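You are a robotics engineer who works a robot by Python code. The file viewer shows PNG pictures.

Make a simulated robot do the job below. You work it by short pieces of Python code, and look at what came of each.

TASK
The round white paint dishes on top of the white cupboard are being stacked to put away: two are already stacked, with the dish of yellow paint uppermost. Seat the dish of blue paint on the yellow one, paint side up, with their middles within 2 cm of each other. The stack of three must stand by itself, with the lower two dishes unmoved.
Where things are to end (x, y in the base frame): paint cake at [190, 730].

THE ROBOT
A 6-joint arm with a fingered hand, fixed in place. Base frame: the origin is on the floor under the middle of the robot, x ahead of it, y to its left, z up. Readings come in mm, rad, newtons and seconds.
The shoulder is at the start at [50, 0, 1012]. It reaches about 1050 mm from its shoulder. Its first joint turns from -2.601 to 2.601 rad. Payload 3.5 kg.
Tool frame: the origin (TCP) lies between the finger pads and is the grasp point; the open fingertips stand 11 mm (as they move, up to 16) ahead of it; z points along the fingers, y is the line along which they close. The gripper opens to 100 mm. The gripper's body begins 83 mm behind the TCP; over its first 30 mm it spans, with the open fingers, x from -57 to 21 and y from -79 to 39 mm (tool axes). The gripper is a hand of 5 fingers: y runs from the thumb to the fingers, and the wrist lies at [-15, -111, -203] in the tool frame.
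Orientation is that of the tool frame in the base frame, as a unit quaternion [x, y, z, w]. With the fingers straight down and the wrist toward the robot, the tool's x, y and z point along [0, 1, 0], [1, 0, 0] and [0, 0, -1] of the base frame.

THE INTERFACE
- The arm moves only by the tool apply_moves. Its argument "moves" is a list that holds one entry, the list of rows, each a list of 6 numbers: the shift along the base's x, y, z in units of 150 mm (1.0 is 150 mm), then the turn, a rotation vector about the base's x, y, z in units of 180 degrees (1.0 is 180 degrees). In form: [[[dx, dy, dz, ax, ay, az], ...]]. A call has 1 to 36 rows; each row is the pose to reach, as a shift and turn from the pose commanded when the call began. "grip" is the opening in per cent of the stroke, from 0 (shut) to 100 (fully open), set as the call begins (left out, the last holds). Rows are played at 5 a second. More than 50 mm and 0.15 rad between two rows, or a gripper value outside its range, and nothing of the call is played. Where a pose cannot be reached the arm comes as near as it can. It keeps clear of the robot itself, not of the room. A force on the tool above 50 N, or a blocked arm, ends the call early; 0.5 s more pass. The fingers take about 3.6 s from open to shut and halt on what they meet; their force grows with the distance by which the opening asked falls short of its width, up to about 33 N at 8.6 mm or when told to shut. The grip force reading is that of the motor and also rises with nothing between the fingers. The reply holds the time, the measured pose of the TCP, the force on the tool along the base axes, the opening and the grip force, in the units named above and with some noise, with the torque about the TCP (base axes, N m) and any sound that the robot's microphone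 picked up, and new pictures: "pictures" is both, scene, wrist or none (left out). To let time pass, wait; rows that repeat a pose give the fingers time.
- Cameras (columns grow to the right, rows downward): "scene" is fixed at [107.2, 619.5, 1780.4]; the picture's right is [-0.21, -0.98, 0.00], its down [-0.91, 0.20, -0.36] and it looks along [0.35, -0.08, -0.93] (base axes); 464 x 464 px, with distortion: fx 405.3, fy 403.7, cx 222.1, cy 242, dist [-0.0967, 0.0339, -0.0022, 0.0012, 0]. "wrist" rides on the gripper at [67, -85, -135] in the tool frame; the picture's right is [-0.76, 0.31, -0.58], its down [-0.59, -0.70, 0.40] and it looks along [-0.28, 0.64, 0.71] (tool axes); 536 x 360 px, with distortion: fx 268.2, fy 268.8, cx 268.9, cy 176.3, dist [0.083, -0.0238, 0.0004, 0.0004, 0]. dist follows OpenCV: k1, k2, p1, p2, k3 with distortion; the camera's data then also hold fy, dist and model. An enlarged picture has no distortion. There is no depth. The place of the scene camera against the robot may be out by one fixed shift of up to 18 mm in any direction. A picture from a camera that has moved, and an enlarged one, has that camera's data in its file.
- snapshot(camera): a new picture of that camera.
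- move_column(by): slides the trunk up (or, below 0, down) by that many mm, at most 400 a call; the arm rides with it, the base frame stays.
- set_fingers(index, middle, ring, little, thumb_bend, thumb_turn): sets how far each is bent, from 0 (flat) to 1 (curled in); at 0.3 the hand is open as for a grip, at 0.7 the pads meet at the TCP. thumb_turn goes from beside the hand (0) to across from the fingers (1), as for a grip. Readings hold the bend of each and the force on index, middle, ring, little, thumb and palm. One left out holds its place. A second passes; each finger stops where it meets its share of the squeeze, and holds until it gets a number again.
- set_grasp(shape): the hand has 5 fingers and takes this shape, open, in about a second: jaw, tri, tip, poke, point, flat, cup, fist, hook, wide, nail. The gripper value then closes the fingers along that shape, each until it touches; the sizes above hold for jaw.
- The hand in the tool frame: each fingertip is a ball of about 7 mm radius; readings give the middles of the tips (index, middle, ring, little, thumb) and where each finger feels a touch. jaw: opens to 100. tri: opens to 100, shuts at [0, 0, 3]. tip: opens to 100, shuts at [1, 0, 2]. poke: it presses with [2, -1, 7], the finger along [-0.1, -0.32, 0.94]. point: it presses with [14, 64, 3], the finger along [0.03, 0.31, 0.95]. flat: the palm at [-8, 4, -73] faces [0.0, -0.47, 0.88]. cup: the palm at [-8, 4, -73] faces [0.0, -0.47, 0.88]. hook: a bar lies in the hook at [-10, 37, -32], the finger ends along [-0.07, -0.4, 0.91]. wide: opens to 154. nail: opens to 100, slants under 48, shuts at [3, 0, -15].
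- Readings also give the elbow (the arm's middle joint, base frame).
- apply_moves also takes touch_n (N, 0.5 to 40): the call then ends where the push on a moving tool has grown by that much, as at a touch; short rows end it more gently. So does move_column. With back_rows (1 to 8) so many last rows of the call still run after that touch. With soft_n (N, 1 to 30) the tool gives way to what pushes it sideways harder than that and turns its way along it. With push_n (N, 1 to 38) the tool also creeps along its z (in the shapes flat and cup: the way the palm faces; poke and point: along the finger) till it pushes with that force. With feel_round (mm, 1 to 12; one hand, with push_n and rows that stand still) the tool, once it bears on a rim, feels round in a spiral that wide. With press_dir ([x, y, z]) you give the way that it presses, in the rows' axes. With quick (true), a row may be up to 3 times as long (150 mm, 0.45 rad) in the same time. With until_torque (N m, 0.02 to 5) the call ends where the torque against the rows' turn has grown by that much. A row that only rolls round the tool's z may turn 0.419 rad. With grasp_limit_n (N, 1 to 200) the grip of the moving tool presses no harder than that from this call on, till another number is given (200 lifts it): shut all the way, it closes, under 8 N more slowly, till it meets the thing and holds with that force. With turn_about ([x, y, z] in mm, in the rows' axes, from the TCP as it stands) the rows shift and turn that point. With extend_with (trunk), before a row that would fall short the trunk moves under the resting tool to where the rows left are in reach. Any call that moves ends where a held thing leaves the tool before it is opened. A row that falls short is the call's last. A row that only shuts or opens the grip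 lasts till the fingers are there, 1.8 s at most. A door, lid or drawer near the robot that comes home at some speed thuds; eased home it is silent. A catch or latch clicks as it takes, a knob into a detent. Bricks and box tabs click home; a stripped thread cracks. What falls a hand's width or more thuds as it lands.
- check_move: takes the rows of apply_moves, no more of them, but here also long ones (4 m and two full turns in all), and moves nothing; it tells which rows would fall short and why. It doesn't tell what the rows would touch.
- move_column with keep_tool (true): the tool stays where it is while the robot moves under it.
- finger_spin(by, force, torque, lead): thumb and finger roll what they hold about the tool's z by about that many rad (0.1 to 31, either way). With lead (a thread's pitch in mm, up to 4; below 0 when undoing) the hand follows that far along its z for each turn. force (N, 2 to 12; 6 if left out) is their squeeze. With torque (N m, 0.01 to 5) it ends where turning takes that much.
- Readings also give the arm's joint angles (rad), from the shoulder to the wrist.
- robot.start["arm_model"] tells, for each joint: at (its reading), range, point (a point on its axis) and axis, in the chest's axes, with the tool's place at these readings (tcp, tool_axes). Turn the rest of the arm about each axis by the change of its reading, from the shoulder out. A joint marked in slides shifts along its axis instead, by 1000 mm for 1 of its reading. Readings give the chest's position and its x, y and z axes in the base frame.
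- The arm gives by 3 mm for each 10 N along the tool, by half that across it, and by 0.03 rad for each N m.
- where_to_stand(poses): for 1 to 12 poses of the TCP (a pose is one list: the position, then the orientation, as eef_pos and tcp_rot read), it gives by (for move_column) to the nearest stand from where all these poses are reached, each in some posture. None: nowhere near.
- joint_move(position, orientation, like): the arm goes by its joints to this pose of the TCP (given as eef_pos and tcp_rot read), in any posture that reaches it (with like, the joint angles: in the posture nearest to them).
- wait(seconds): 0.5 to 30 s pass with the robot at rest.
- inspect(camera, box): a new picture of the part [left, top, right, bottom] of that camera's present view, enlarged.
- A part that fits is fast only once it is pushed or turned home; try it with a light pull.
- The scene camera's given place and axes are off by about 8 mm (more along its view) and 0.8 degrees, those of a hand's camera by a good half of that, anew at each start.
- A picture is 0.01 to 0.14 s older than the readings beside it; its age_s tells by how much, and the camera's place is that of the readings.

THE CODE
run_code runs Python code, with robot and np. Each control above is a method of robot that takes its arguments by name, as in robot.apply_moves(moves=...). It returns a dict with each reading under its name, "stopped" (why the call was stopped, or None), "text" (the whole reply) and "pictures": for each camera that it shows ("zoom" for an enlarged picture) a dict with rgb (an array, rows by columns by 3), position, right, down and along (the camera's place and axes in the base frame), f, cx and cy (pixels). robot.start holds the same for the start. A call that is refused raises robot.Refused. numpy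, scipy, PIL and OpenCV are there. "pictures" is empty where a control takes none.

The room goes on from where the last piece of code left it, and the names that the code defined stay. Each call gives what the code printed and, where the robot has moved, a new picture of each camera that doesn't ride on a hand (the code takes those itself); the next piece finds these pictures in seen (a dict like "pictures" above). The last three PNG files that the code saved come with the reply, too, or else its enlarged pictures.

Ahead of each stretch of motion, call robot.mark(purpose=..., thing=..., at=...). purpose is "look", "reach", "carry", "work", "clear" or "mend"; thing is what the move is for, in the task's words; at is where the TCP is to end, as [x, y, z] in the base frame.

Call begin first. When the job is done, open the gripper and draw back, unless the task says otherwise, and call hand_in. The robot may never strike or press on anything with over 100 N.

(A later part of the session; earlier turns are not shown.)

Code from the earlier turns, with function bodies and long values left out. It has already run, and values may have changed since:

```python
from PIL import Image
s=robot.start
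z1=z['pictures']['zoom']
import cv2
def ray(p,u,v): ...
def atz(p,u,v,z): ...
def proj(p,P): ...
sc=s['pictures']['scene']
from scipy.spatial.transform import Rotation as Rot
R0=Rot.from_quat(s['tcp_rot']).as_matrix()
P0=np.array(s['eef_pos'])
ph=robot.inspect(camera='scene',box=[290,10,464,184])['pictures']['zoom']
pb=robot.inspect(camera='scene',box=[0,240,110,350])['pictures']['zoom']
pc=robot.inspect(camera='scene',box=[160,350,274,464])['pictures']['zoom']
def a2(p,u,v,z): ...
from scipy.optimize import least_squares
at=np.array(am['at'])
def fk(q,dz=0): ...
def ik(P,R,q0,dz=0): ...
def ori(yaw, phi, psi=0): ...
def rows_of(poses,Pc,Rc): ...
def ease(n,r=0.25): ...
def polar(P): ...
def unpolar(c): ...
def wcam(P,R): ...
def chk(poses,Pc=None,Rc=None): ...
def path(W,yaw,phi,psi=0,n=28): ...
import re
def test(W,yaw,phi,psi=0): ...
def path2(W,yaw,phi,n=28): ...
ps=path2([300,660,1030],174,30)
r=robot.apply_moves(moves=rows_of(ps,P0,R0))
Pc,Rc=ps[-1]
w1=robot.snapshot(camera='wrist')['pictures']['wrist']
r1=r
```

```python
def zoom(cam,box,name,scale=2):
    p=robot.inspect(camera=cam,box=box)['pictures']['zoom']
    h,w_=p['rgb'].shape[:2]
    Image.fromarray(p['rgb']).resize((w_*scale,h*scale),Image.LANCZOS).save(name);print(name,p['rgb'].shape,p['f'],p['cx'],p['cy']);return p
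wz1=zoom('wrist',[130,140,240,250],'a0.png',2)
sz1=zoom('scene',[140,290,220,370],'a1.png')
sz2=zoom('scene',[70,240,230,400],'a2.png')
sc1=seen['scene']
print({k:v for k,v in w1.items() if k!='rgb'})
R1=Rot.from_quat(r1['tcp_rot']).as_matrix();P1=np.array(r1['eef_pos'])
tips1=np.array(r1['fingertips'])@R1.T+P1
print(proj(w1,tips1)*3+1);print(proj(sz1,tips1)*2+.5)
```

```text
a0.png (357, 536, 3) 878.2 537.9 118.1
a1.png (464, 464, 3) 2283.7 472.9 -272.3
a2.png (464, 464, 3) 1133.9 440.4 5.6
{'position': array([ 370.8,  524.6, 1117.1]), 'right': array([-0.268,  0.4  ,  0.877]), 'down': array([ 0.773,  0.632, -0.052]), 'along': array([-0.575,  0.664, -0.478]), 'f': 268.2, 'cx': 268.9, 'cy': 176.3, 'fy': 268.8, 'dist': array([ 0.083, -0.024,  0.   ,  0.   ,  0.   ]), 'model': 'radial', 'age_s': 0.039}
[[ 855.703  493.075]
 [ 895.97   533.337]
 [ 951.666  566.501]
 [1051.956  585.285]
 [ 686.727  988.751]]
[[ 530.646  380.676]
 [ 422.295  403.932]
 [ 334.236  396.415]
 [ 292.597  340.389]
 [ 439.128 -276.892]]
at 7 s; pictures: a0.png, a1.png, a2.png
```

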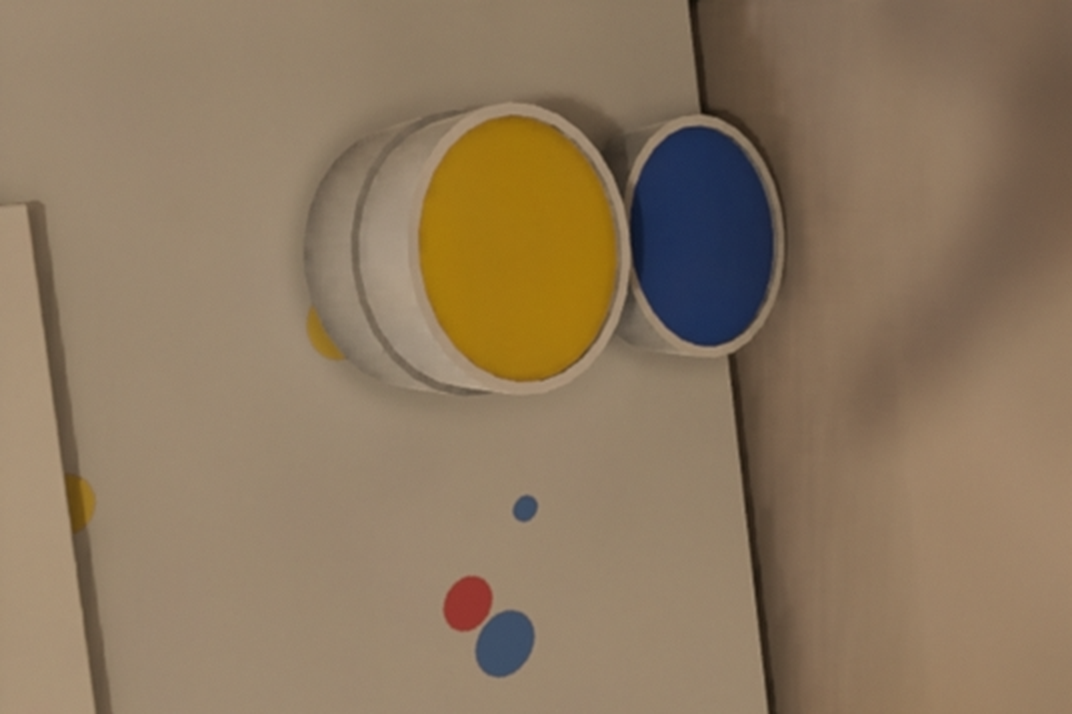

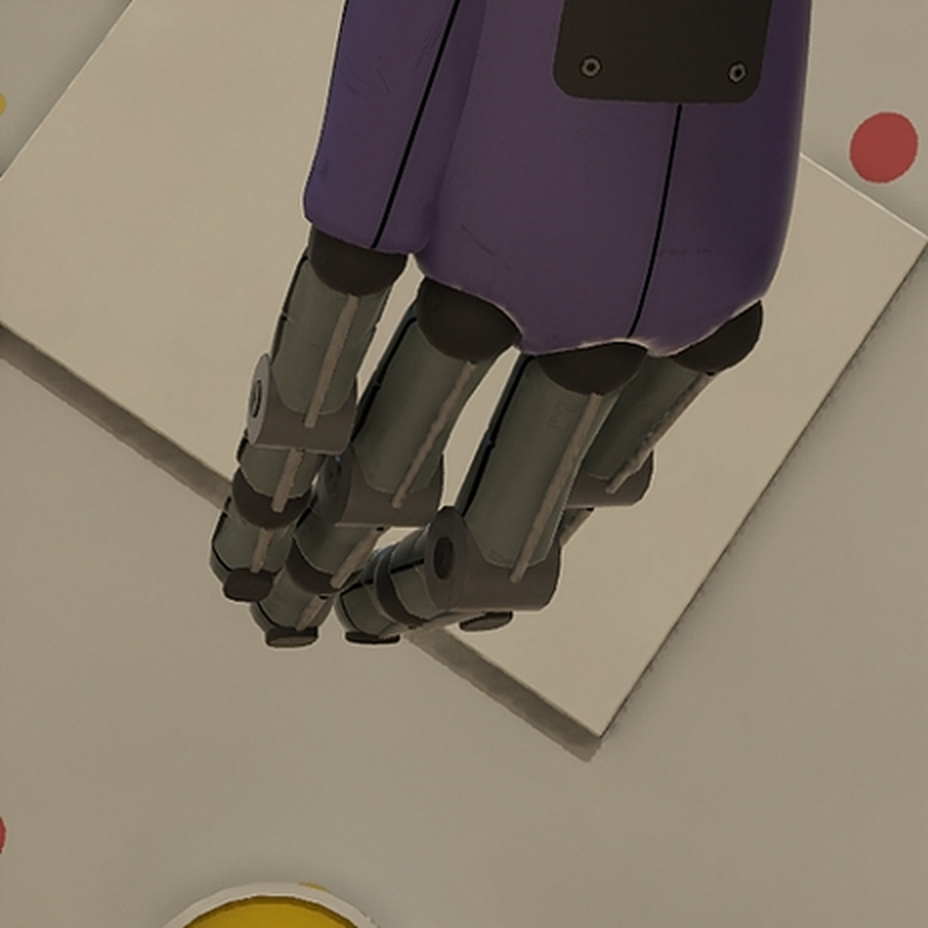

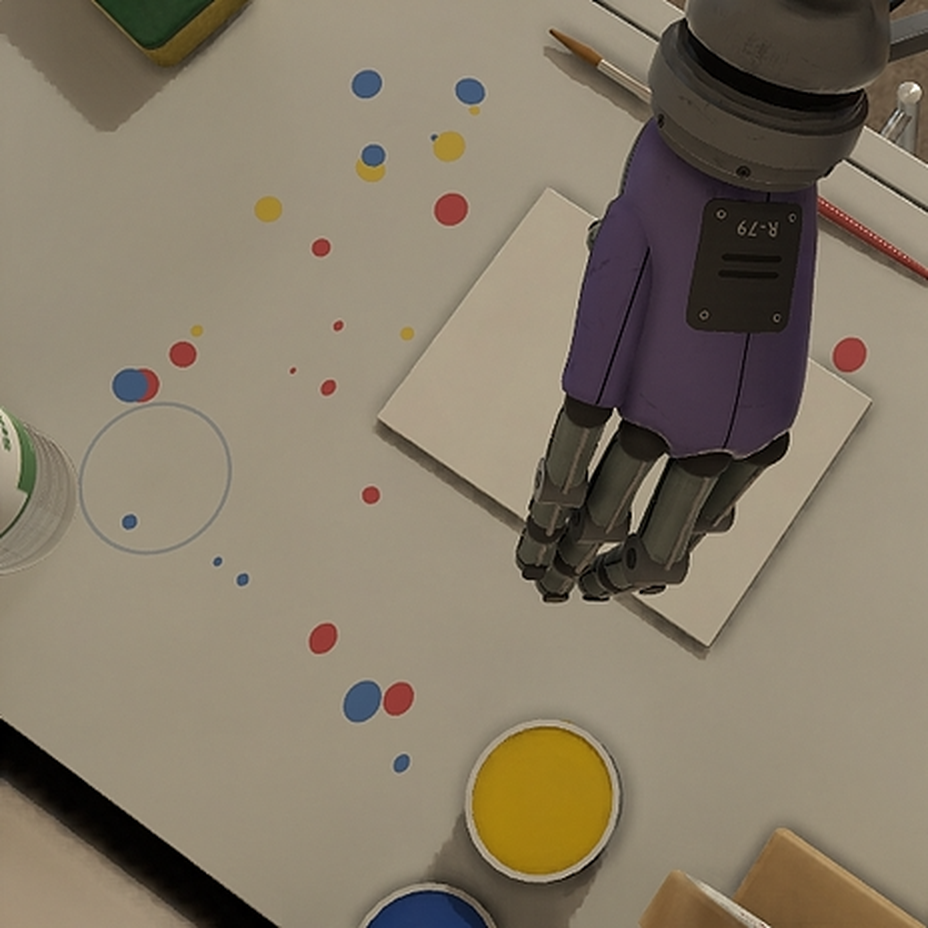

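```python
wz2=zoom('wrist',[70,200,300,360],'a0.png',2)
wz3=zoom('wrist',[250,120,370,200],'a1.png',2)
def blob(p,u,v,rad=16):
    im=p['rgb'].astype(float);ch=im/im.sum(2,keepdims=True)
    u0,v0=int(round(u)),int(round(v))
    x0,y0=max(0,u0-rad),max(0,v0-rad)
    sub=ch[y0:v0+rad+1,x0:u0+rad+1];bg=np.median(np.vstack([sub[0],sub[-1],sub[:,0],sub[:,-1]]),0)
    fg=ch[v0,u0];d=np.linalg.norm(sub-fg,axis=2)<0.5*np.linalg.norm(fg-bg)
    n,l=cv2.connectedComponents(d.astype(np.uint8));m=l==l[v0-y0,u0-x0]
    yy,xx=np.nonzero(m);return np.array([xx.mean()+x0,yy.mean()+y0]),m.sum()
def conv(p,q,u,v): return proj(q,p['position']+1000*ray(p,u,v))[0]
pairs=[((401,763),(552,656)),((398,698),(524,699)),((362,701),(542,719)),((323,638),(531,787)),((242,579),(540,877)),((217,561),(543,906)),((129,521),(564,984)),((371,495),(424,891)),((328,387),(373,1042))]
dots=[]
for a,b in pairs:
    ca,na=blob(sz2,(a[0]-.5)/2,(a[1]-.5)/2);g=conv(w1,wz2,(b[0]-1)/3,(b[1]-1)/3);cb,nb=blob(wz2,*g)
    print(ca,na,g,cb,nb);dots.append([(sz2,'s',ca),(wz2,'w',cb)])
print(proj(wz3,tips1)*2+.5)
```

```text
a0.png (357, 536, 3) 619.9 453.8 -52.7
a1.png (357, 536, 3) 1203.1 86.0 251.1
code10:4: RuntimeWarning: invalid value encountered in divide
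  im=p['rgb'].astype(float);ch=im/im.sum(2,keepdims=True)
[200.13  381.457] 46 [258.679  43.246] [259.  43.] 41
[198.763 349.   ] 190 [237.973  75.569] [238.821  76.632] 234
[180.66  350.372] 282 [251.611  90.783] [251.946  90.683] 331
[161.032 318.799] 154 [244.048 141.621] [244.23 141.9 ] 200
[120.909 289.318] 22 [251.865 208.33 ] [252.148 208.926] 27
[108.3 280.3] 10 [254.493 229.61 ] [254.75  229.417] 12
[ 64.424 260.576] 33 [271.187 286.466] [271.5 286. ] 38
[184.927 247.345] 55 [166.586 216.753] [167. 217.] 111
[163.756 193.195] 41 [132.651 324.377] [132.557 324.887] 106
[[ 315.982  392.866]
 [ 436.178  512.934]
 [ 601.734  611.559]
 [ 897.081  666.561]
 [-180.729 1838.033]]
at 7 s; pictures: a0.png, a1.png
```

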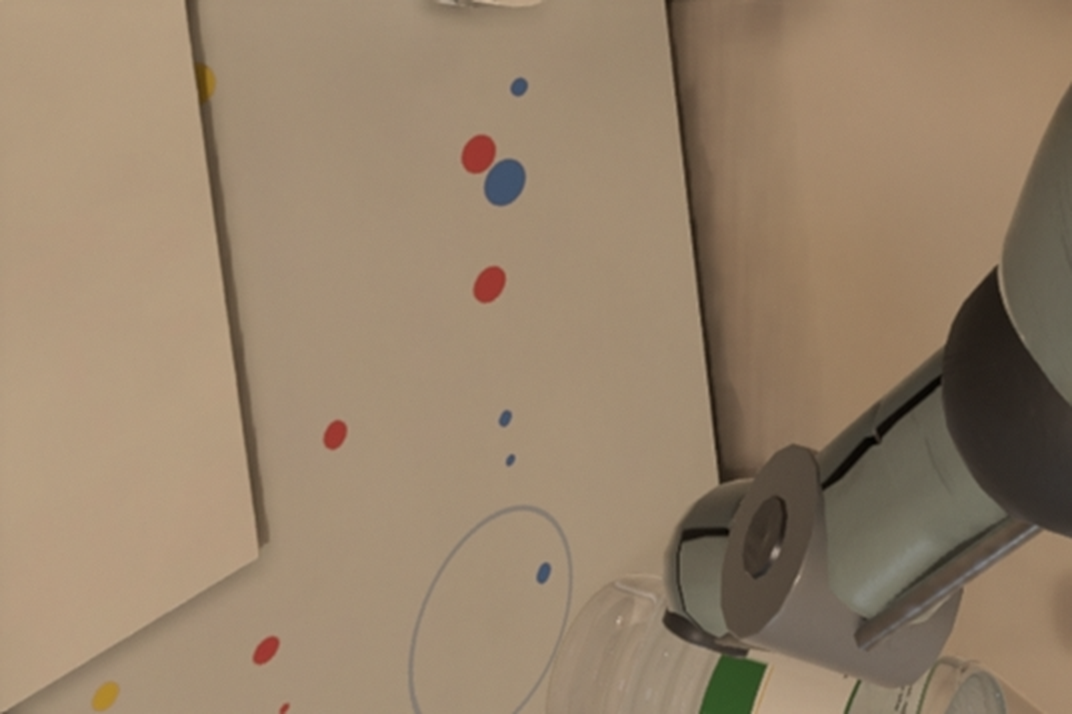

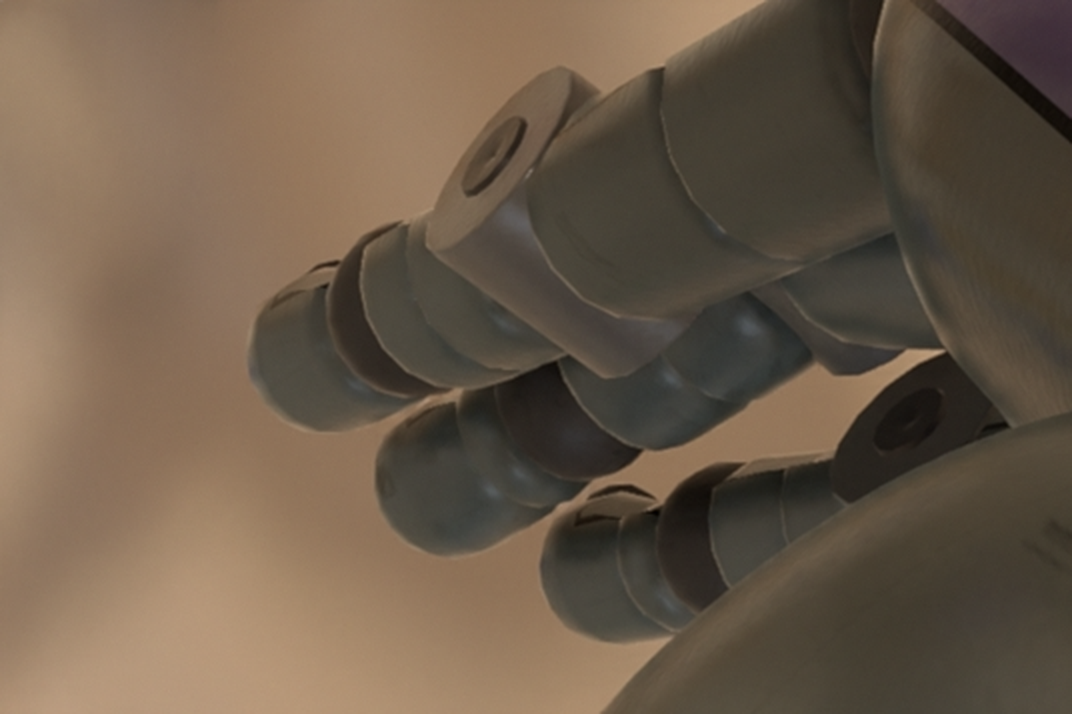

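```python
def cor(p,kind,x):
    d=dict(p);A=np.c_[p['right'],p['down'],p['along']];c=x[:6] if kind=='s' else x[6:12]
    d['position']=p['position']+A@c[:3];A=A@Rot.from_rotvec(c[3:]).as_matrix();d['right'],d['down'],d['along']=A.T;return d
h2=lambda u,v:np.array([(u-.5)/2,(v-.5)/2]);h3=lambda u,v:np.array([(u-1)/3,(v-1)/3])
tips0=np.array(s['fingertips'])@R0.T+P0
known=[(wz3,'w',h2(327,354),tips1[0],.7),(wz3,'w',h2(450,479),tips1[1],.7),(wz3,'w',h2(616,566),tips1[2],.7),(w1,'w',h3(695,970),tips1[4],1.),
(sz1,'s',h2(485,585),tips1[0],2),(sz1,'s',h2(375,602),tips1[1],1),(sz1,'s',h2(291,603),tips1[2],1),(sz1,'s',h2(250,552),tips1[3],1),(ph,'s',h2(133,374),tips0[0],2),(ph,'s',h2(220,578),tips0[4],2)]
def paint_edge(p,col):
    im=p['rgb'].astype(float)+1;ch=im/im.sum(2,keepdims=True)
    m=(ch[...,2]>0.42)&(im.sum(2)>60) if col=='b' else (ch[...,2]<0.12)&(im.sum(2)>150)
    n,l,st,c=cv2.connectedComponentsWithStats(m.astype(np.uint8));k=1+np.argmax(st[1:,4])
    cs,_=cv2.findContours((l==k).astype(np.uint8),cv2.RETR_EXTERNAL,cv2.CHAIN_APPROX_NONE)
    c=cs[0][:,0].astype(float);c+=0.5*(c-c.mean(0))/np.linalg.norm(c-c.mean(0),axis=1,keepdims=True)
    return c[np.linspace(0,len(c)-1,24).astype(int)]
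circ=[(z1,'s',paint_edge(z1,'b'),0),(z1,'s',paint_edge(z1,'y'),1),(wz1,'w',paint_edge(wz1,'b'),0),(wz1,'w',paint_edge(wz1,'y'),1)]
def perp(p,uv,P):
    d=ray(p,*uv);v=P-p['position'];return v-d*(v@d)
def res(x):
    r=list(x[:3]/12)+list(x[3:6]/0.014)+list(x[6:9]/4)+list(x[9:12]/0.008)
    for p,k,uv,P,sg in known: r+=list(perp(cor(p,k,x),uv,P)/sg)
    for ob in dots:
        Q=np.array([atz(cor(p,k,x),*uv,x[12]) for p,k,uv in ob]);r+=list(((Q-Q.mean(0))[:,:2]/0.4).ravel())
    for p,k,c,i in circ:
        pc_=cor(p,k,x);C=x[13+3*i:16+3*i]
        r+=[(np.linalg.norm((atz(pc_,*uv,C[2])-C)[:2])-x[19])/0.8 for uv in c]
    return np.array(r)
x0=np.r_[np.zeros(12),800,137,786,815,190,730,835,28]
sol=least_squares(res,x0,x_scale=np.r_[[1]*3,[.001]*3,[1]*3,[.001]*3,[1]*8]);X=sol.x
print(X,sol.cost);print(np.sqrt(np.diag(np.linalg.inv(sol.jac.T@sol.jac))));print(sol.fun[12:80])
```

```text
[ -7.256 -22.604  -4.913   0.015   0.017  -0.014  -2.806   4.27   -0.61
   0.004   0.008   0.007 807.254 141.919 782.372 823.649 192.767 726.111
 838.362  27.376] 22.585989480951618
[5.495 6.076 3.983 0.007 0.007 0.002 0.932 0.922 0.958 0.004 0.004 0.003
 2.904 2.15  2.428 2.637 1.622 1.852 2.286 0.249]
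[-0.117 -0.054  0.099 -0.406 -0.532 -0.334  0.64   0.304 -0.515 -0.783
  0.273  0.582  0.18   0.028  0.028 -0.649 -0.023 -0.1    0.57   0.295
  0.115  0.685 -0.007  0.114  0.11  -0.108  0.156  0.563 -0.002  0.414
  0.019  0.177 -0.019 -0.177 -0.096  0.093  0.096 -0.093 -0.035  0.094
  0.035 -0.094 -0.097  0.025  0.097 -0.025  0.023 -0.36  -0.023  0.36
  0.241 -0.276 -0.241  0.276  0.071 -1.001 -0.071  1.001 -0.383  0.802
  0.383 -0.802  0.09   0.747 -0.09  -0.747  0.625  0.215]
at 7 s; pictures: none, as the robot has not moved
```

```python
def overlay(p,k,circles,name,scale=3):
    im=cv2.resize(p['rgb'],None,fx=scale,fy=scale,interpolation=cv2.INTER_CUBIC);pc_=cor(p,k,X)
    for C,r_,col in circles:
        t=np.linspace(0,2*np.pi,90);uv=proj(pc_,np.array(C)+r_*np.c_[np.cos(t),np.sin(t),0*t])*scale+(scale-1)/2
        for u,v in uv: cv2.circle(im,(int(round(u)),int(round(v))),1,col,-1)
    Image.fromarray(im).save(name)
zt=X[12];B=X[13:16];Y=X[16:19]
overlay(wz1,'w',[([*Y[:2],zt],30,(255,0,0)),([*Y[:2],zt+16],30,(0,255,0)),([*Y[:2],zt+32],30,(0,0,255)),([*B[:2],zt],30,(255,0,0)),([*B[:2],zt+16],30,(0,255,0))],'a0.png')
S=cor(sc,'s',X)
C_=atz(S,0,311,zt);D_=atz(S,200,463,zt);ea=(C_-D_)/np.linalg.norm(C_-D_);en=np.array([-ea[1],ea[0],0])
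def wc(P): P=np.array(P)-[B[0],B[1],zt];return np.stack([P@ea,P@en,P[...,2]],-1)
print('ea',ea,np.degrees(np.arctan2(ea[1],ea[0])),'edge',wc(atz(cor(z1,'s',X),0,227,zt)),wc(atz(cor(z1,'s',X),315,463,zt)),'yellow',wc(Y))
print('edge w',wc(atz(cor(wz1,'w',X),*h2(689,0),zt)),wc(atz(cor(wz1,'w',X),*h2(766,713),zt)))
def tri(obs):
    A=np.zeros((3,3));b=np.zeros(3)
    for p,k,uv in obs:
        p=cor(p,k,X);d=ray(p,*uv);M=np.eye(3)-np.outer(d,d);A+=M;b+=M@p['position']
    return np.linalg.solve(A,b)
kn=tri([(pc,'s',h2(590,447)),(w1,'w',h3(716,25))]);print('knob',kn,wc(kn))
hub=tri([(pc,'s',h2(533,515)),(w1,'w',h3(610,106))]);print('hub',hub,wc(hub))
for q_ in [(222,336),(176,408),(829,772),(786,853)]: print(wc(atz(cor(pc,'s',X),*h2(*q_),hub[2])))
for q_ in [(370,275),(795,575),(628,868),(195,550)]: print('base',wc(atz(cor(pc,'s',X),*h2(*q_),zt+15)))
pw=robot.inspect(camera='scene',box=[115,380,175,440])['pictures']['zoom']
print('dark edge',wc(atz(cor(pw,'s',X),*h2(400,765),zt)),'cam',wc(S['position']))
overlay(z1,'s',[([*Y[:2],zt],30,(255,0,0)),([*Y[:2],zt+32],30,(0,0,255)),([*B[:2],zt],30,(255,0,0)),([*B[:2],zt+16],30,(0,255,0))],'a1.png',2)
pk=zoom('scene',[0,260,64,324],'a2.png')
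```

```text
ea [0.712 0.702 0.   ] 44.60397955411071 edge [86.815 22.645  0.   ] [-94.408  21.519   0.   ] yellow [ -3.304 -75.762  31.108]
edge w [-62.012  23.325   0.   ] [131.882  23.336   0.   ]
knob [108.856 587.553 975.994] [-160.342 -115.49   168.74 ]
hub [ 94.266 602.152 914.389] [-160.479  -94.851  107.135]
[-66.416 -84.906 107.135]
[-66.632 -63.821 107.135]
[-254.488  -85.544  107.135]
[-254.892  -64.06   107.135]
base [ -87.094 -120.716   15.   ]
base [-234.058 -121.232   15.   ]
base [-234.106  -32.638   15.   ]
base [-87.334 -32.039  15.   ]
dark edge [-23.173  41.927   0.   ] cam [-122.426 -103.855  985.772]
a2.png (464, 464, 3) 2715.7 1540.6 -116.6
at 7 s; pictures: a0.png, a1.png, a2.png
```

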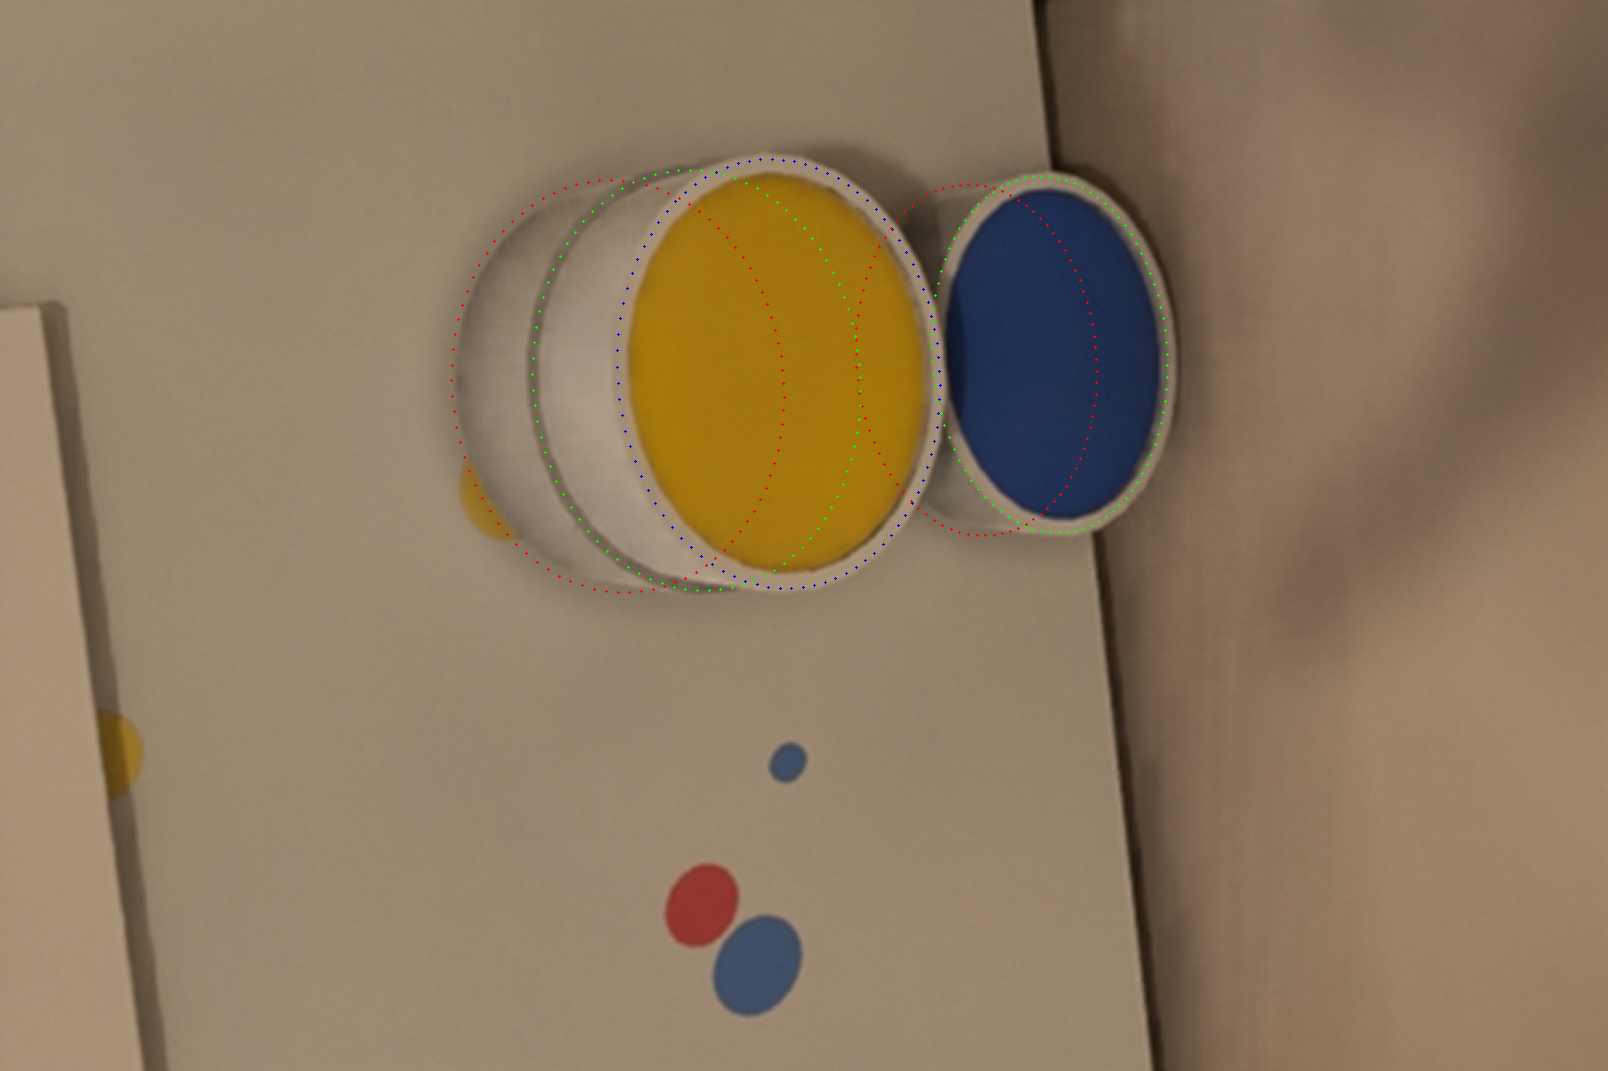

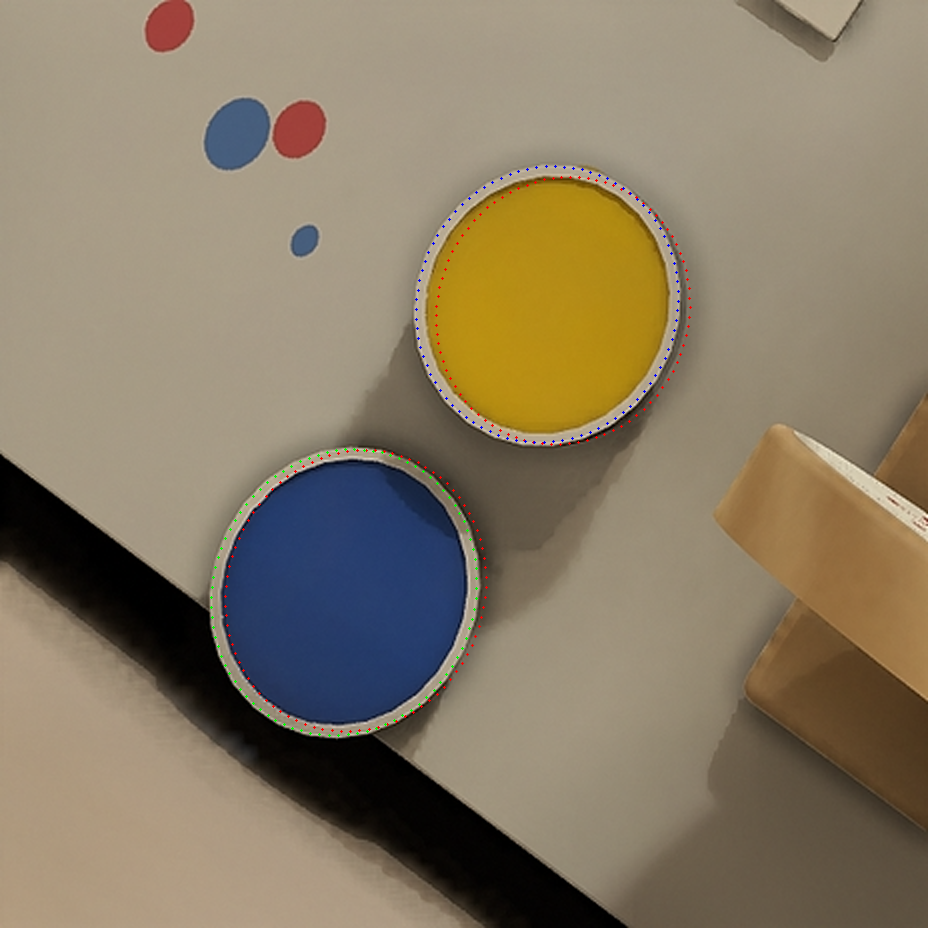

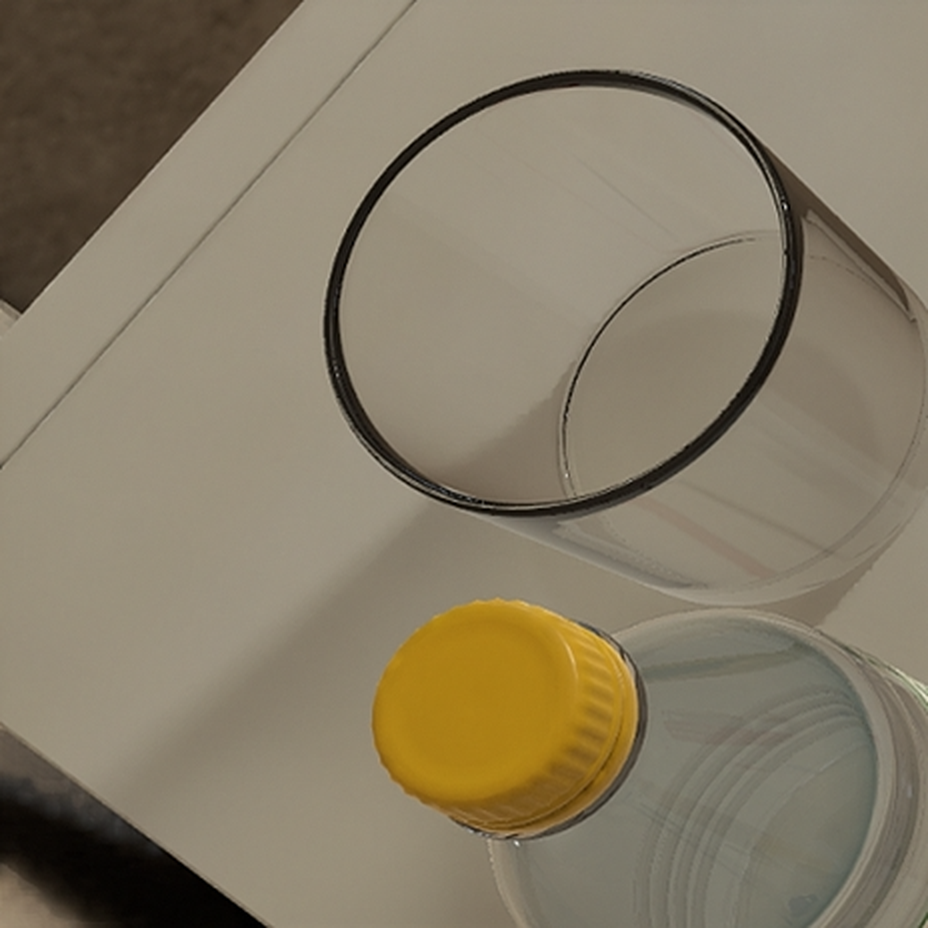

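```python
sh=tri([(pb,'s',h2(125,900)),(w1,'w',h3(940,1016))]);print('wall shadow',wc(sh))
r=robot.set_grasp(shape='tri');print(r['text']);r1b=r
w1b=robot.snapshot(camera='wrist')['pictures']['wrist']
Image.fromarray(w1b['rgb']).resize((1608,1080),Image.LANCZOS).save('w.png')
sz1b=zoom('scene',[140,280,220,360],'a1.png')
```

```text
wall shadow [269.286  44.444 148.787]
time: 7.5
eef_pos: [298.3, 659.4, 1033.3]
tcp_rot: [-0.647, 0.718, 0.171, 0.192]
wrist_force: [-0.6, -0.1, -0.6]
wrist_torque: [0.0, -0.03, 0.0]
width: 99.8
grip_force: 0.0
shape: tri
bend: [0.31, 0.3, 0.9, 0.91, 0.29, 0.98]
finger forces: [0.0, 0.0, 0.0, 0.0, 0.1, 0.0]
fingertips: [[9.3, 55.9, -0.2], [-8.9, 57.0, 3.3], [-23.5, -14.6, -35.2], [-34.8, -12.9, -40.3], [0.5, -58.2, 3.0]]
joint angles: [-1.012, 1.874, 0.0, 0.209, 0.803, -1.689, -2.025]
elbow: [347.8, 477.0, 1188.4]
trunk travel left (down, up): [-507.0, 203.0]
chest position: [0.2, 1.2, 1011.6]
chest axes: [[1.0, 0.0, -0.0002], [0.0, 1.0, -0.0021], [0.0002, 0.0021, 1.0]]
a1.png (464, 464, 3) 2293.6 473.7 -216.5
at 8 s; pictures: scene, w.png, a1.png
```

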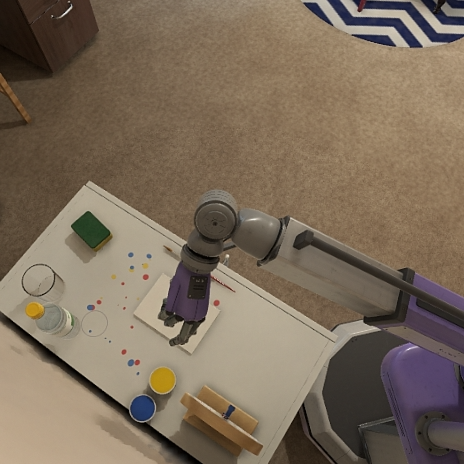

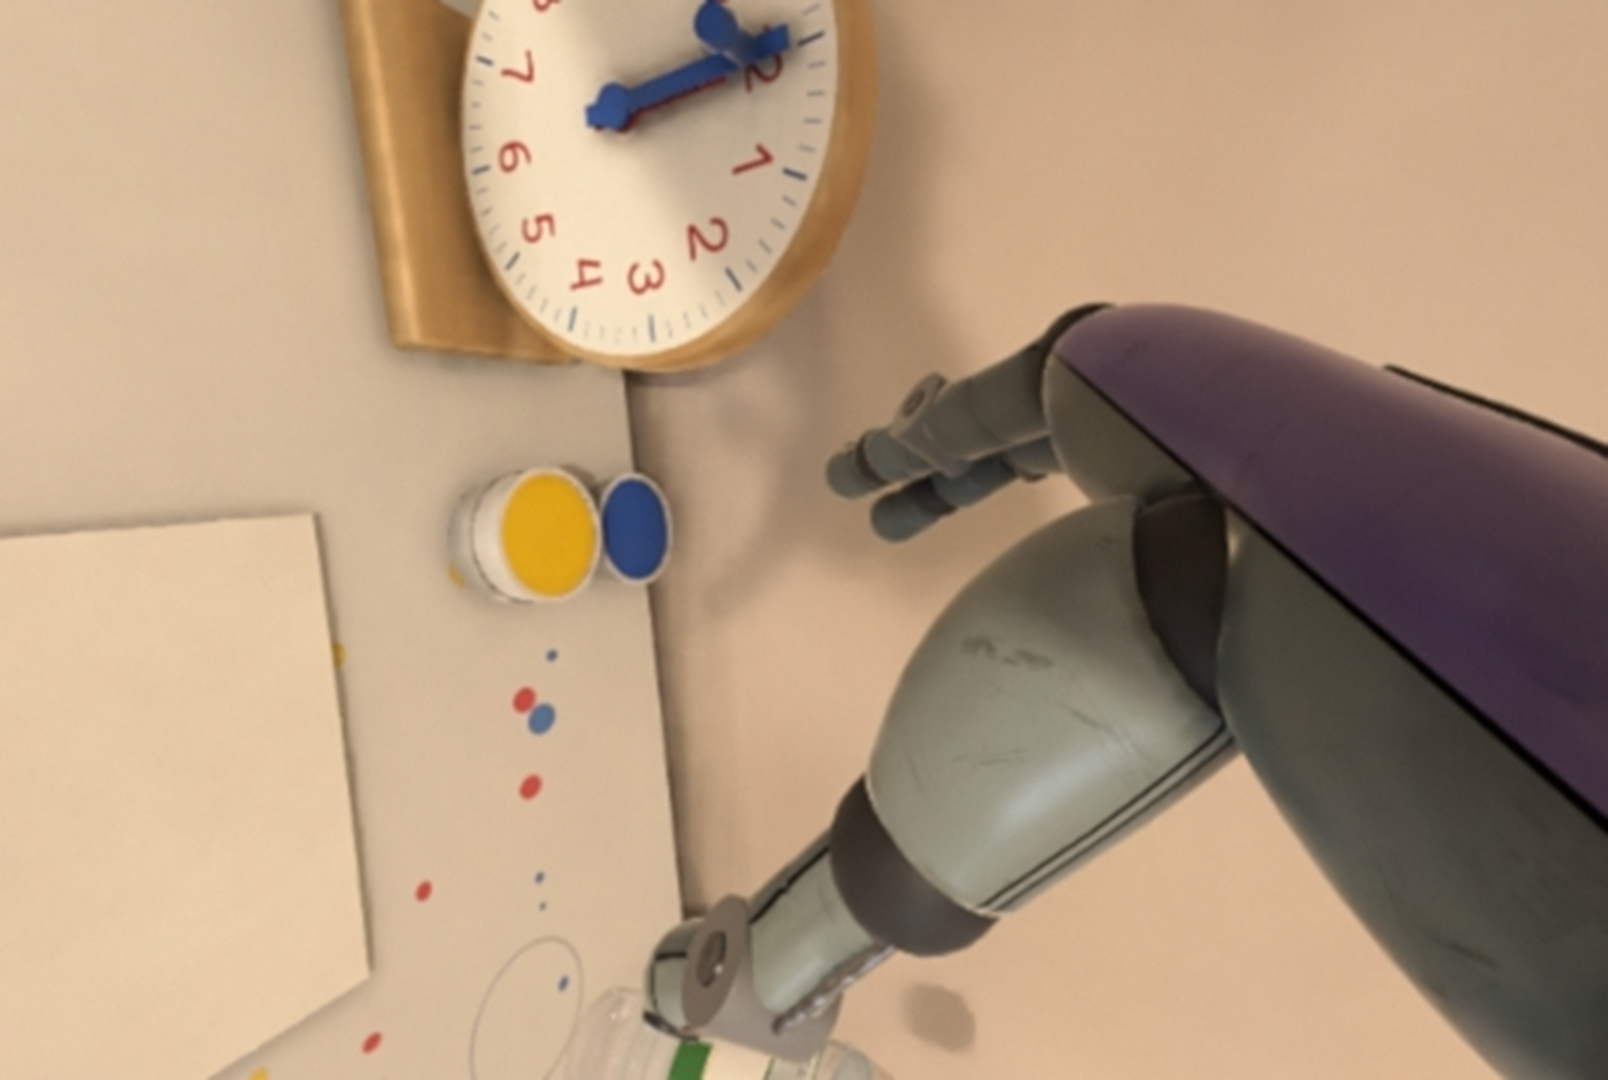

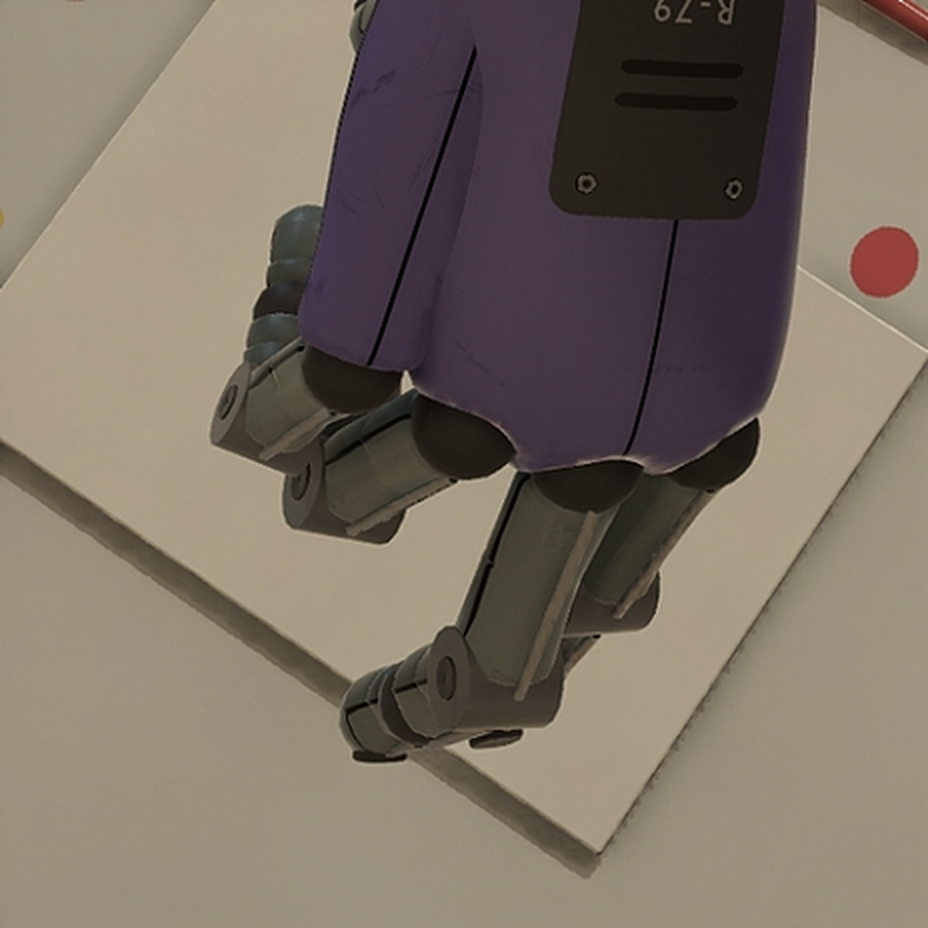

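```python
def tool1(P): return R1.T@(P-P1)
def attool(p,k,uv,axis,val,P=P1,R=R1):
    p=cor(p,k,X);o=R.T@(p['position']-P);d=R.T@ray(p,*uv);return o+d*(val-o[axis])/d[axis]
def tri_tool(obs):
    A=np.zeros((3,3));b=np.zeros(3)
    for p,k,uv,P,R in obs:
        p=cor(p,k,X);o=R.T@(p['position']-P);d=R.T@ray(p,*uv);M=np.eye(3)-np.outer(d,d);A+=M;b+=M@o
    return np.linalg.solve(A,b)
print('idx PIP cap',tri_tool([(wz3,'w',h2(494,156),P1,R1),(ph,'s',h2(141,335),P0,R0),(sz1,'s',h2(645,465),P1,R1)]))
print('idx MCP',tri_tool([(w1,'w',h3(1105,360),P1,R1),(ph,'s',h2(188,285),P0,R0),(sz1,'s',h2(712,322),P1,R1)]))
print('thumb IP cap',tri_tool([(w1,'w',h3(712,957),P1,R1),(ph,'s',h2(216,548),P0,R0)]))
print('thumb MCP',tri_tool([(w1,'w',h3(920,865),P1,R1),(ph,'s',h2(240,472),P0,R0)]))
for nm,uv,zs in [('little PIP',(272,418),(-20,-30,-40)),('little corner',(211,437),(-20,-30,-40)),('ring PIP',(345,495),(-15,-25,-35)),('little MCP',(355,362),(-55,-65,-75)),('mid MCP',(585,458),(-55,-65,-75)),('mid PIP',(497,678),(-25,-30,-35))]:
    print(nm,[attool(sz1b,'s',h2(*uv),2,z) for z in zs])
```

```text
idx PIP cap [ 16.963  42.628 -37.105]
idx MCP [  9.785  28.729 -77.472]
thumb IP cap [ 10.971 -62.392 -21.303]
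thumb MCP [  5.717 -50.988 -53.706]
little PIP [array([-36.859,  14.148, -20.   ]), array([-41.26,  16.39, -30.  ]), array([-45.661,  18.632, -40.   ])]
little corner [array([-47.298,  17.26 , -20.   ]), array([-51.542,  19.455, -30.   ]), array([-55.787,  21.651, -40.   ])]
ring PIP [array([-22.77 ,  25.234, -15.   ]), array([-27.348,  27.294, -25.   ]), array([-31.926,  29.354, -35.   ])]
little MCP [array([-38.237,  13.278, -55.   ]), array([-42.861,  15.658, -65.   ]), array([-47.484,  18.038, -75.   ])]
mid MCP [array([ -0.349,  27.619, -55.   ]), array([ -5.572,  29.772, -65.   ]), array([-10.795,  31.925, -75.   ])]
mid PIP [array([ -3.051,  56.028, -25.   ]), array([ -5.524,  56.841, -30.   ]), array([ -7.997,  57.654, -35.   ])]
at 8 s; pictures: none, as the robot has not moved
```

```python
def spheres(op):
    yt=op/2+7;k=(100-op)/100
    return {'itip':([9,yt,4],7.5),'mtip':([-9,yt,7],7.5),'ttip':([0,-yt-1,7],7.5),'iPIP':([11,43-15*k,-37],12),'mPIP':([-8,55-20*k,-32],12),
    'iMCP':([10,29,-77],12),'mMCP':([-9,31,-72],12),'lMCP':([-44,16,-68],12),'lPIP':([-42,17,-32],12),'rPIP':([-29,27,-28],12),
    'tIP':([2,-62+25*k,-21],12),'tMCP':([5,-51,-54],12),'palm':([10,5,-100],14),'cam':([67,-85,-135],25),'wrist':([-15,-111,-203],60)}
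def clear(P,R,op):
    out={}
    for nm,(c,r_) in spheres(op).items():
        a,n,h=wc(P+R@np.array(c,float));y=wc(Y)
        dr=np.hypot(a+160.5,h-107)-94;dn=abs(n+74.5)-11
        dy=np.hypot(a-y[0],n-y[1])-30.5;dh=h-32
        for o,d in (('wall',44-n),('clock',np.hypot(max(dr,0),max(dn,0))),('stack',np.hypot(max(dy,0),max(dh,0)))):
            if o not in out or d-r_<out[o][0]: out[o]=(round(d-r_,1),nm)
    return out
def fw(a,n,h): return np.array([B[0],B[1],zt])+a*ea+n*en+[0,0,h]
YAW,PHI=204,27
Rg=ori(YAW,PHI);gp=np.array([0,0,6.5])
print('grasp',clear(fw(0,0,10.5)-Rg@gp,Rg,80));print('place',clear(fw(-3,-76,42.5)-Rg@gp,Rg,72))
Pe=fw(0,0,48)-Rg@gp
ctrl=[Pc,fw(40,-90,170),fw(10,-5,125),Pe]
def bez(c,u): return (1-u)**3*c[0]+3*u*(1-u)**2*c[1]+3*u*u*(1-u)*c[2]+u**3*c[3]
ps=[(bez(ctrl,u),ori(174+(YAW-174)*u,30+(PHI-30)*u)) for u in ease(16,0.3)]
q=np.array(r1['joint angles'])
for P,R in ps:
    q=ik(P,R,q);print(wc(P),clear(P,R,82),q[[3,5,6]])
print(chk(ps,Pc,Rc))
print(chk(ps+[(fw(0,0,8)-Rg@gp,Rg),(fw(8,-10,65)-Rg@gp,Rg),(fw(-3,-76,42.5)-Rg@gp,Rg)],Pc,Rc))
```

```text
grasp {'wall': (np.float64(7.3), 'lPIP'), 'clock': (np.float64(27.5), 'iMCP'), 'stack': (np.float64(23.2), 'tMCP')}
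place {'wall': (np.float64(83.3), 'lPIP'), 'clock': (np.float64(4.8), 'mPIP'), 'stack': (np.float64(8.2), 'itip')}
[  26.982 -195.122  221.277] {'wall': (np.float64(187.5), 'mtip'), 'clock': (np.float64(111.9), 'itip'), 'stack': (np.float64(182.2), 'itip')} [ 0.213 -1.681 -2.034]
[  27.936 -186.171  216.894] {'wall': (np.float64(178.8), 'mtip'), 'clock': (np.float64(105.0), 'itip'), 'stack': (np.float64(175.7), 'itip')} [ 0.217 -1.678 -2.041]
[  29.104 -171.518  209.653] {'wall': (np.float64(164.8), 'mtip'), 'clock': (np.float64(94.2), 'itip'), 'stack': (np.float64(165.5), 'itip')} [ 0.223 -1.674 -2.052]
[  29.916 -151.625  199.618] {'wall': (np.float64(145.7), 'mtip'), 'clock': (np.float64(80.8), 'itip'), 'stack': (np.float64(152.9), 'itip')} [ 0.232 -1.669 -2.068]
[  29.703 -127.255  186.809] {'wall': (np.float64(122.5), 'mtip'), 'clock': (np.float64(67.2), 'itip'), 'stack': (np.float64(139.4), 'itip')} [ 0.242 -1.665 -2.089]
[  28.144 -102.977  173.137] {'wall': (np.float64(99.5), 'mtip'), 'clock': (np.float64(58.0), 'itip'), 'stack': (np.float64(125.8), 'itip')} [ 0.253 -1.664 -2.112]
[ 25.47  -80.719 159.313] {'wall': (np.float64(78.6), 'mtip'), 'clock': (np.float64(50.3), 'itip'), 'stack': (np.float64(112.0), 'itip')} [ 0.263 -1.664 -2.137]
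[ 21.948 -60.737 145.192] {'wall': (np.float64(60.1), 'mtip'), 'clock': (np.float64(43.1), 'iPIP'), 'stack': (np.float64(98.5), 'itip')} [ 0.272 -1.667 -2.163]
[ 17.842 -43.283 130.631] {'wall': (np.float64(44.3), 'mtip'), 'clock': (np.float64(37.3), 'iPIP'), 'stack': (np.float64(87.4), 'itip')} [ 0.281 -1.672 -2.191]
[ 13.419 -28.611 115.484] {'wall': (np.float64(31.2), 'mtip'), 'clock': (np.float64(36.4), 'iPIP'), 'stack': (np.float64(77.5), 'ttip')} [ 0.288 -1.68  -2.222]
[  8.945 -16.977  99.607] {'wall': (np.float64(21.3), 'mtip'), 'clock': (np.float64(34.0), 'iMCP'), 'stack': (np.float64(65.1), 'ttip')} [ 0.295 -1.689 -2.256]
[ 4.939 -9.054 83.931] {'wall': (np.float64(13.5), 'lPIP'), 'clock': (np.float64(30.4), 'iMCP'), 'stack': (np.float64(54.8), 'ttip')} [ 0.3   -1.699 -2.291]
[ 2.093 -5.026 71.13 ] {'wall': (np.float64(9.5), 'lPIP'), 'clock': (np.float64(28.4), 'iMCP'), 'stack': (np.float64(47.9), 'ttip')} [ 0.303 -1.709 -2.32 ]
[ 0.268 -3.352 61.626] {'wall': (np.float64(7.9), 'lPIP'), 'clock': (np.float64(27.1), 'iMCP'), 'stack': (np.float64(43.8), 'ttip')} [ 0.306 -1.716 -2.342]
[-0.726 -2.846 55.77 ] {'wall': (np.float64(7.4), 'lPIP'), 'clock': (np.float64(26.2), 'iMCP'), 'stack': (np.float64(41.8), 'ttip')} [ 0.307 -1.721 -2.356]
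[-1.038 -2.762 53.792] {'wall': (np.float64(7.3), 'lPIP'), 'clock': (np.float64(25.9), 'iMCP'), 'stack': (np.float64(41.2), 'ttip')} [ 0.307 -1.723 -2.361]
every row is in reach
every row is in reach
at 8 s; pictures: scene
```

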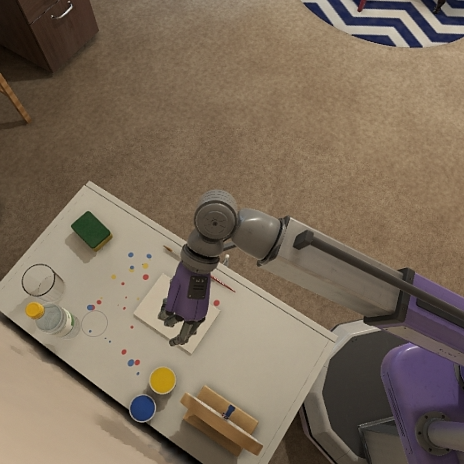

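```python
def meas(r): return np.array(r['eef_pos']),Rot.from_quat(r['tcp_rot']).as_matrix()
Pe=fw(1,-10,45)-Rg@gp
Pm,Rm=meas(r1b)
ctrl=[Pm,fw(40,-95,170),fw(10,-22,120),Pe]
ps=[(bez(ctrl,u),ori(174+(YAW-174)*u,30+(PHI-30)*u)) for u in ease(14,0.3)]
robot.mark(purpose='reach',thing='dish of blue paint',at=[float(v) for v in fw(0,0,10.5)-Rg@gp])
r2=robot.apply_moves(moves=rows_of(ps,Pm,Rc),grip=80);print(r2['text']);Rc=Rg
P2,R2=meas(r2);print(P2-Pe,Rot.from_matrix(R2@Rg.T).as_rotvec())
w2=robot.snapshot(camera='wrist')['pictures']['wrist']
Image.fromarray(w2['rgb']).resize((1608,1080),Image.LANCZOS).save('w.png')
sz3=zoom('scene',[105,350,205,450],'a1.png')
```

```text
time: 10.7
eef_pos: [151.8, 771.8, 855.9]
tcp_rot: [0.816, -0.53, -0.195, -0.127]
wrist_force: [-0.3, 0.1, 0.1]
wrist_torque: [0.0, 0.02, 0.0]
width: 80.6
grip_force: 0.0
shape: tri
bend: [0.38, 0.38, 0.93, 0.96, 0.38, 0.98]
finger forces: [0.0, 0.0, 0.0, 0.0, 0.0, 0.1]
fingertips: [[8.4, 47.3, 3.1], [-9.1, 47.0, 4.0], [-24.3, -15.4, -39.8], [-32.4, -14.8, -48.7], [-0.4, -48.3, 3.8]]
joint angles: [-1.264, 1.614, 0.0, 0.3, 0.773, -1.73, -2.375]
elbow: [255.4, 649.3, 1038.1]
joints allow a turn about the tool's z of: [5.061, -0.698]
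trunk travel left (down, up): [-507.0, 203.0]
chest position: [-0.1, 1.6, 1011.6]
chest axes: [[1.0, 0.0, 0.0001], [0.0, 1.0, -0.0025], [-0.0001, 0.0025, 1.0]]
[ 0.947 -1.458 -2.146] [-0.001 -0.001 -0.   ]
a1.png (464, 464, 3) 1754.0 532.1 -473.8
at 11 s; pictures: scene, w.png, a1.png
```

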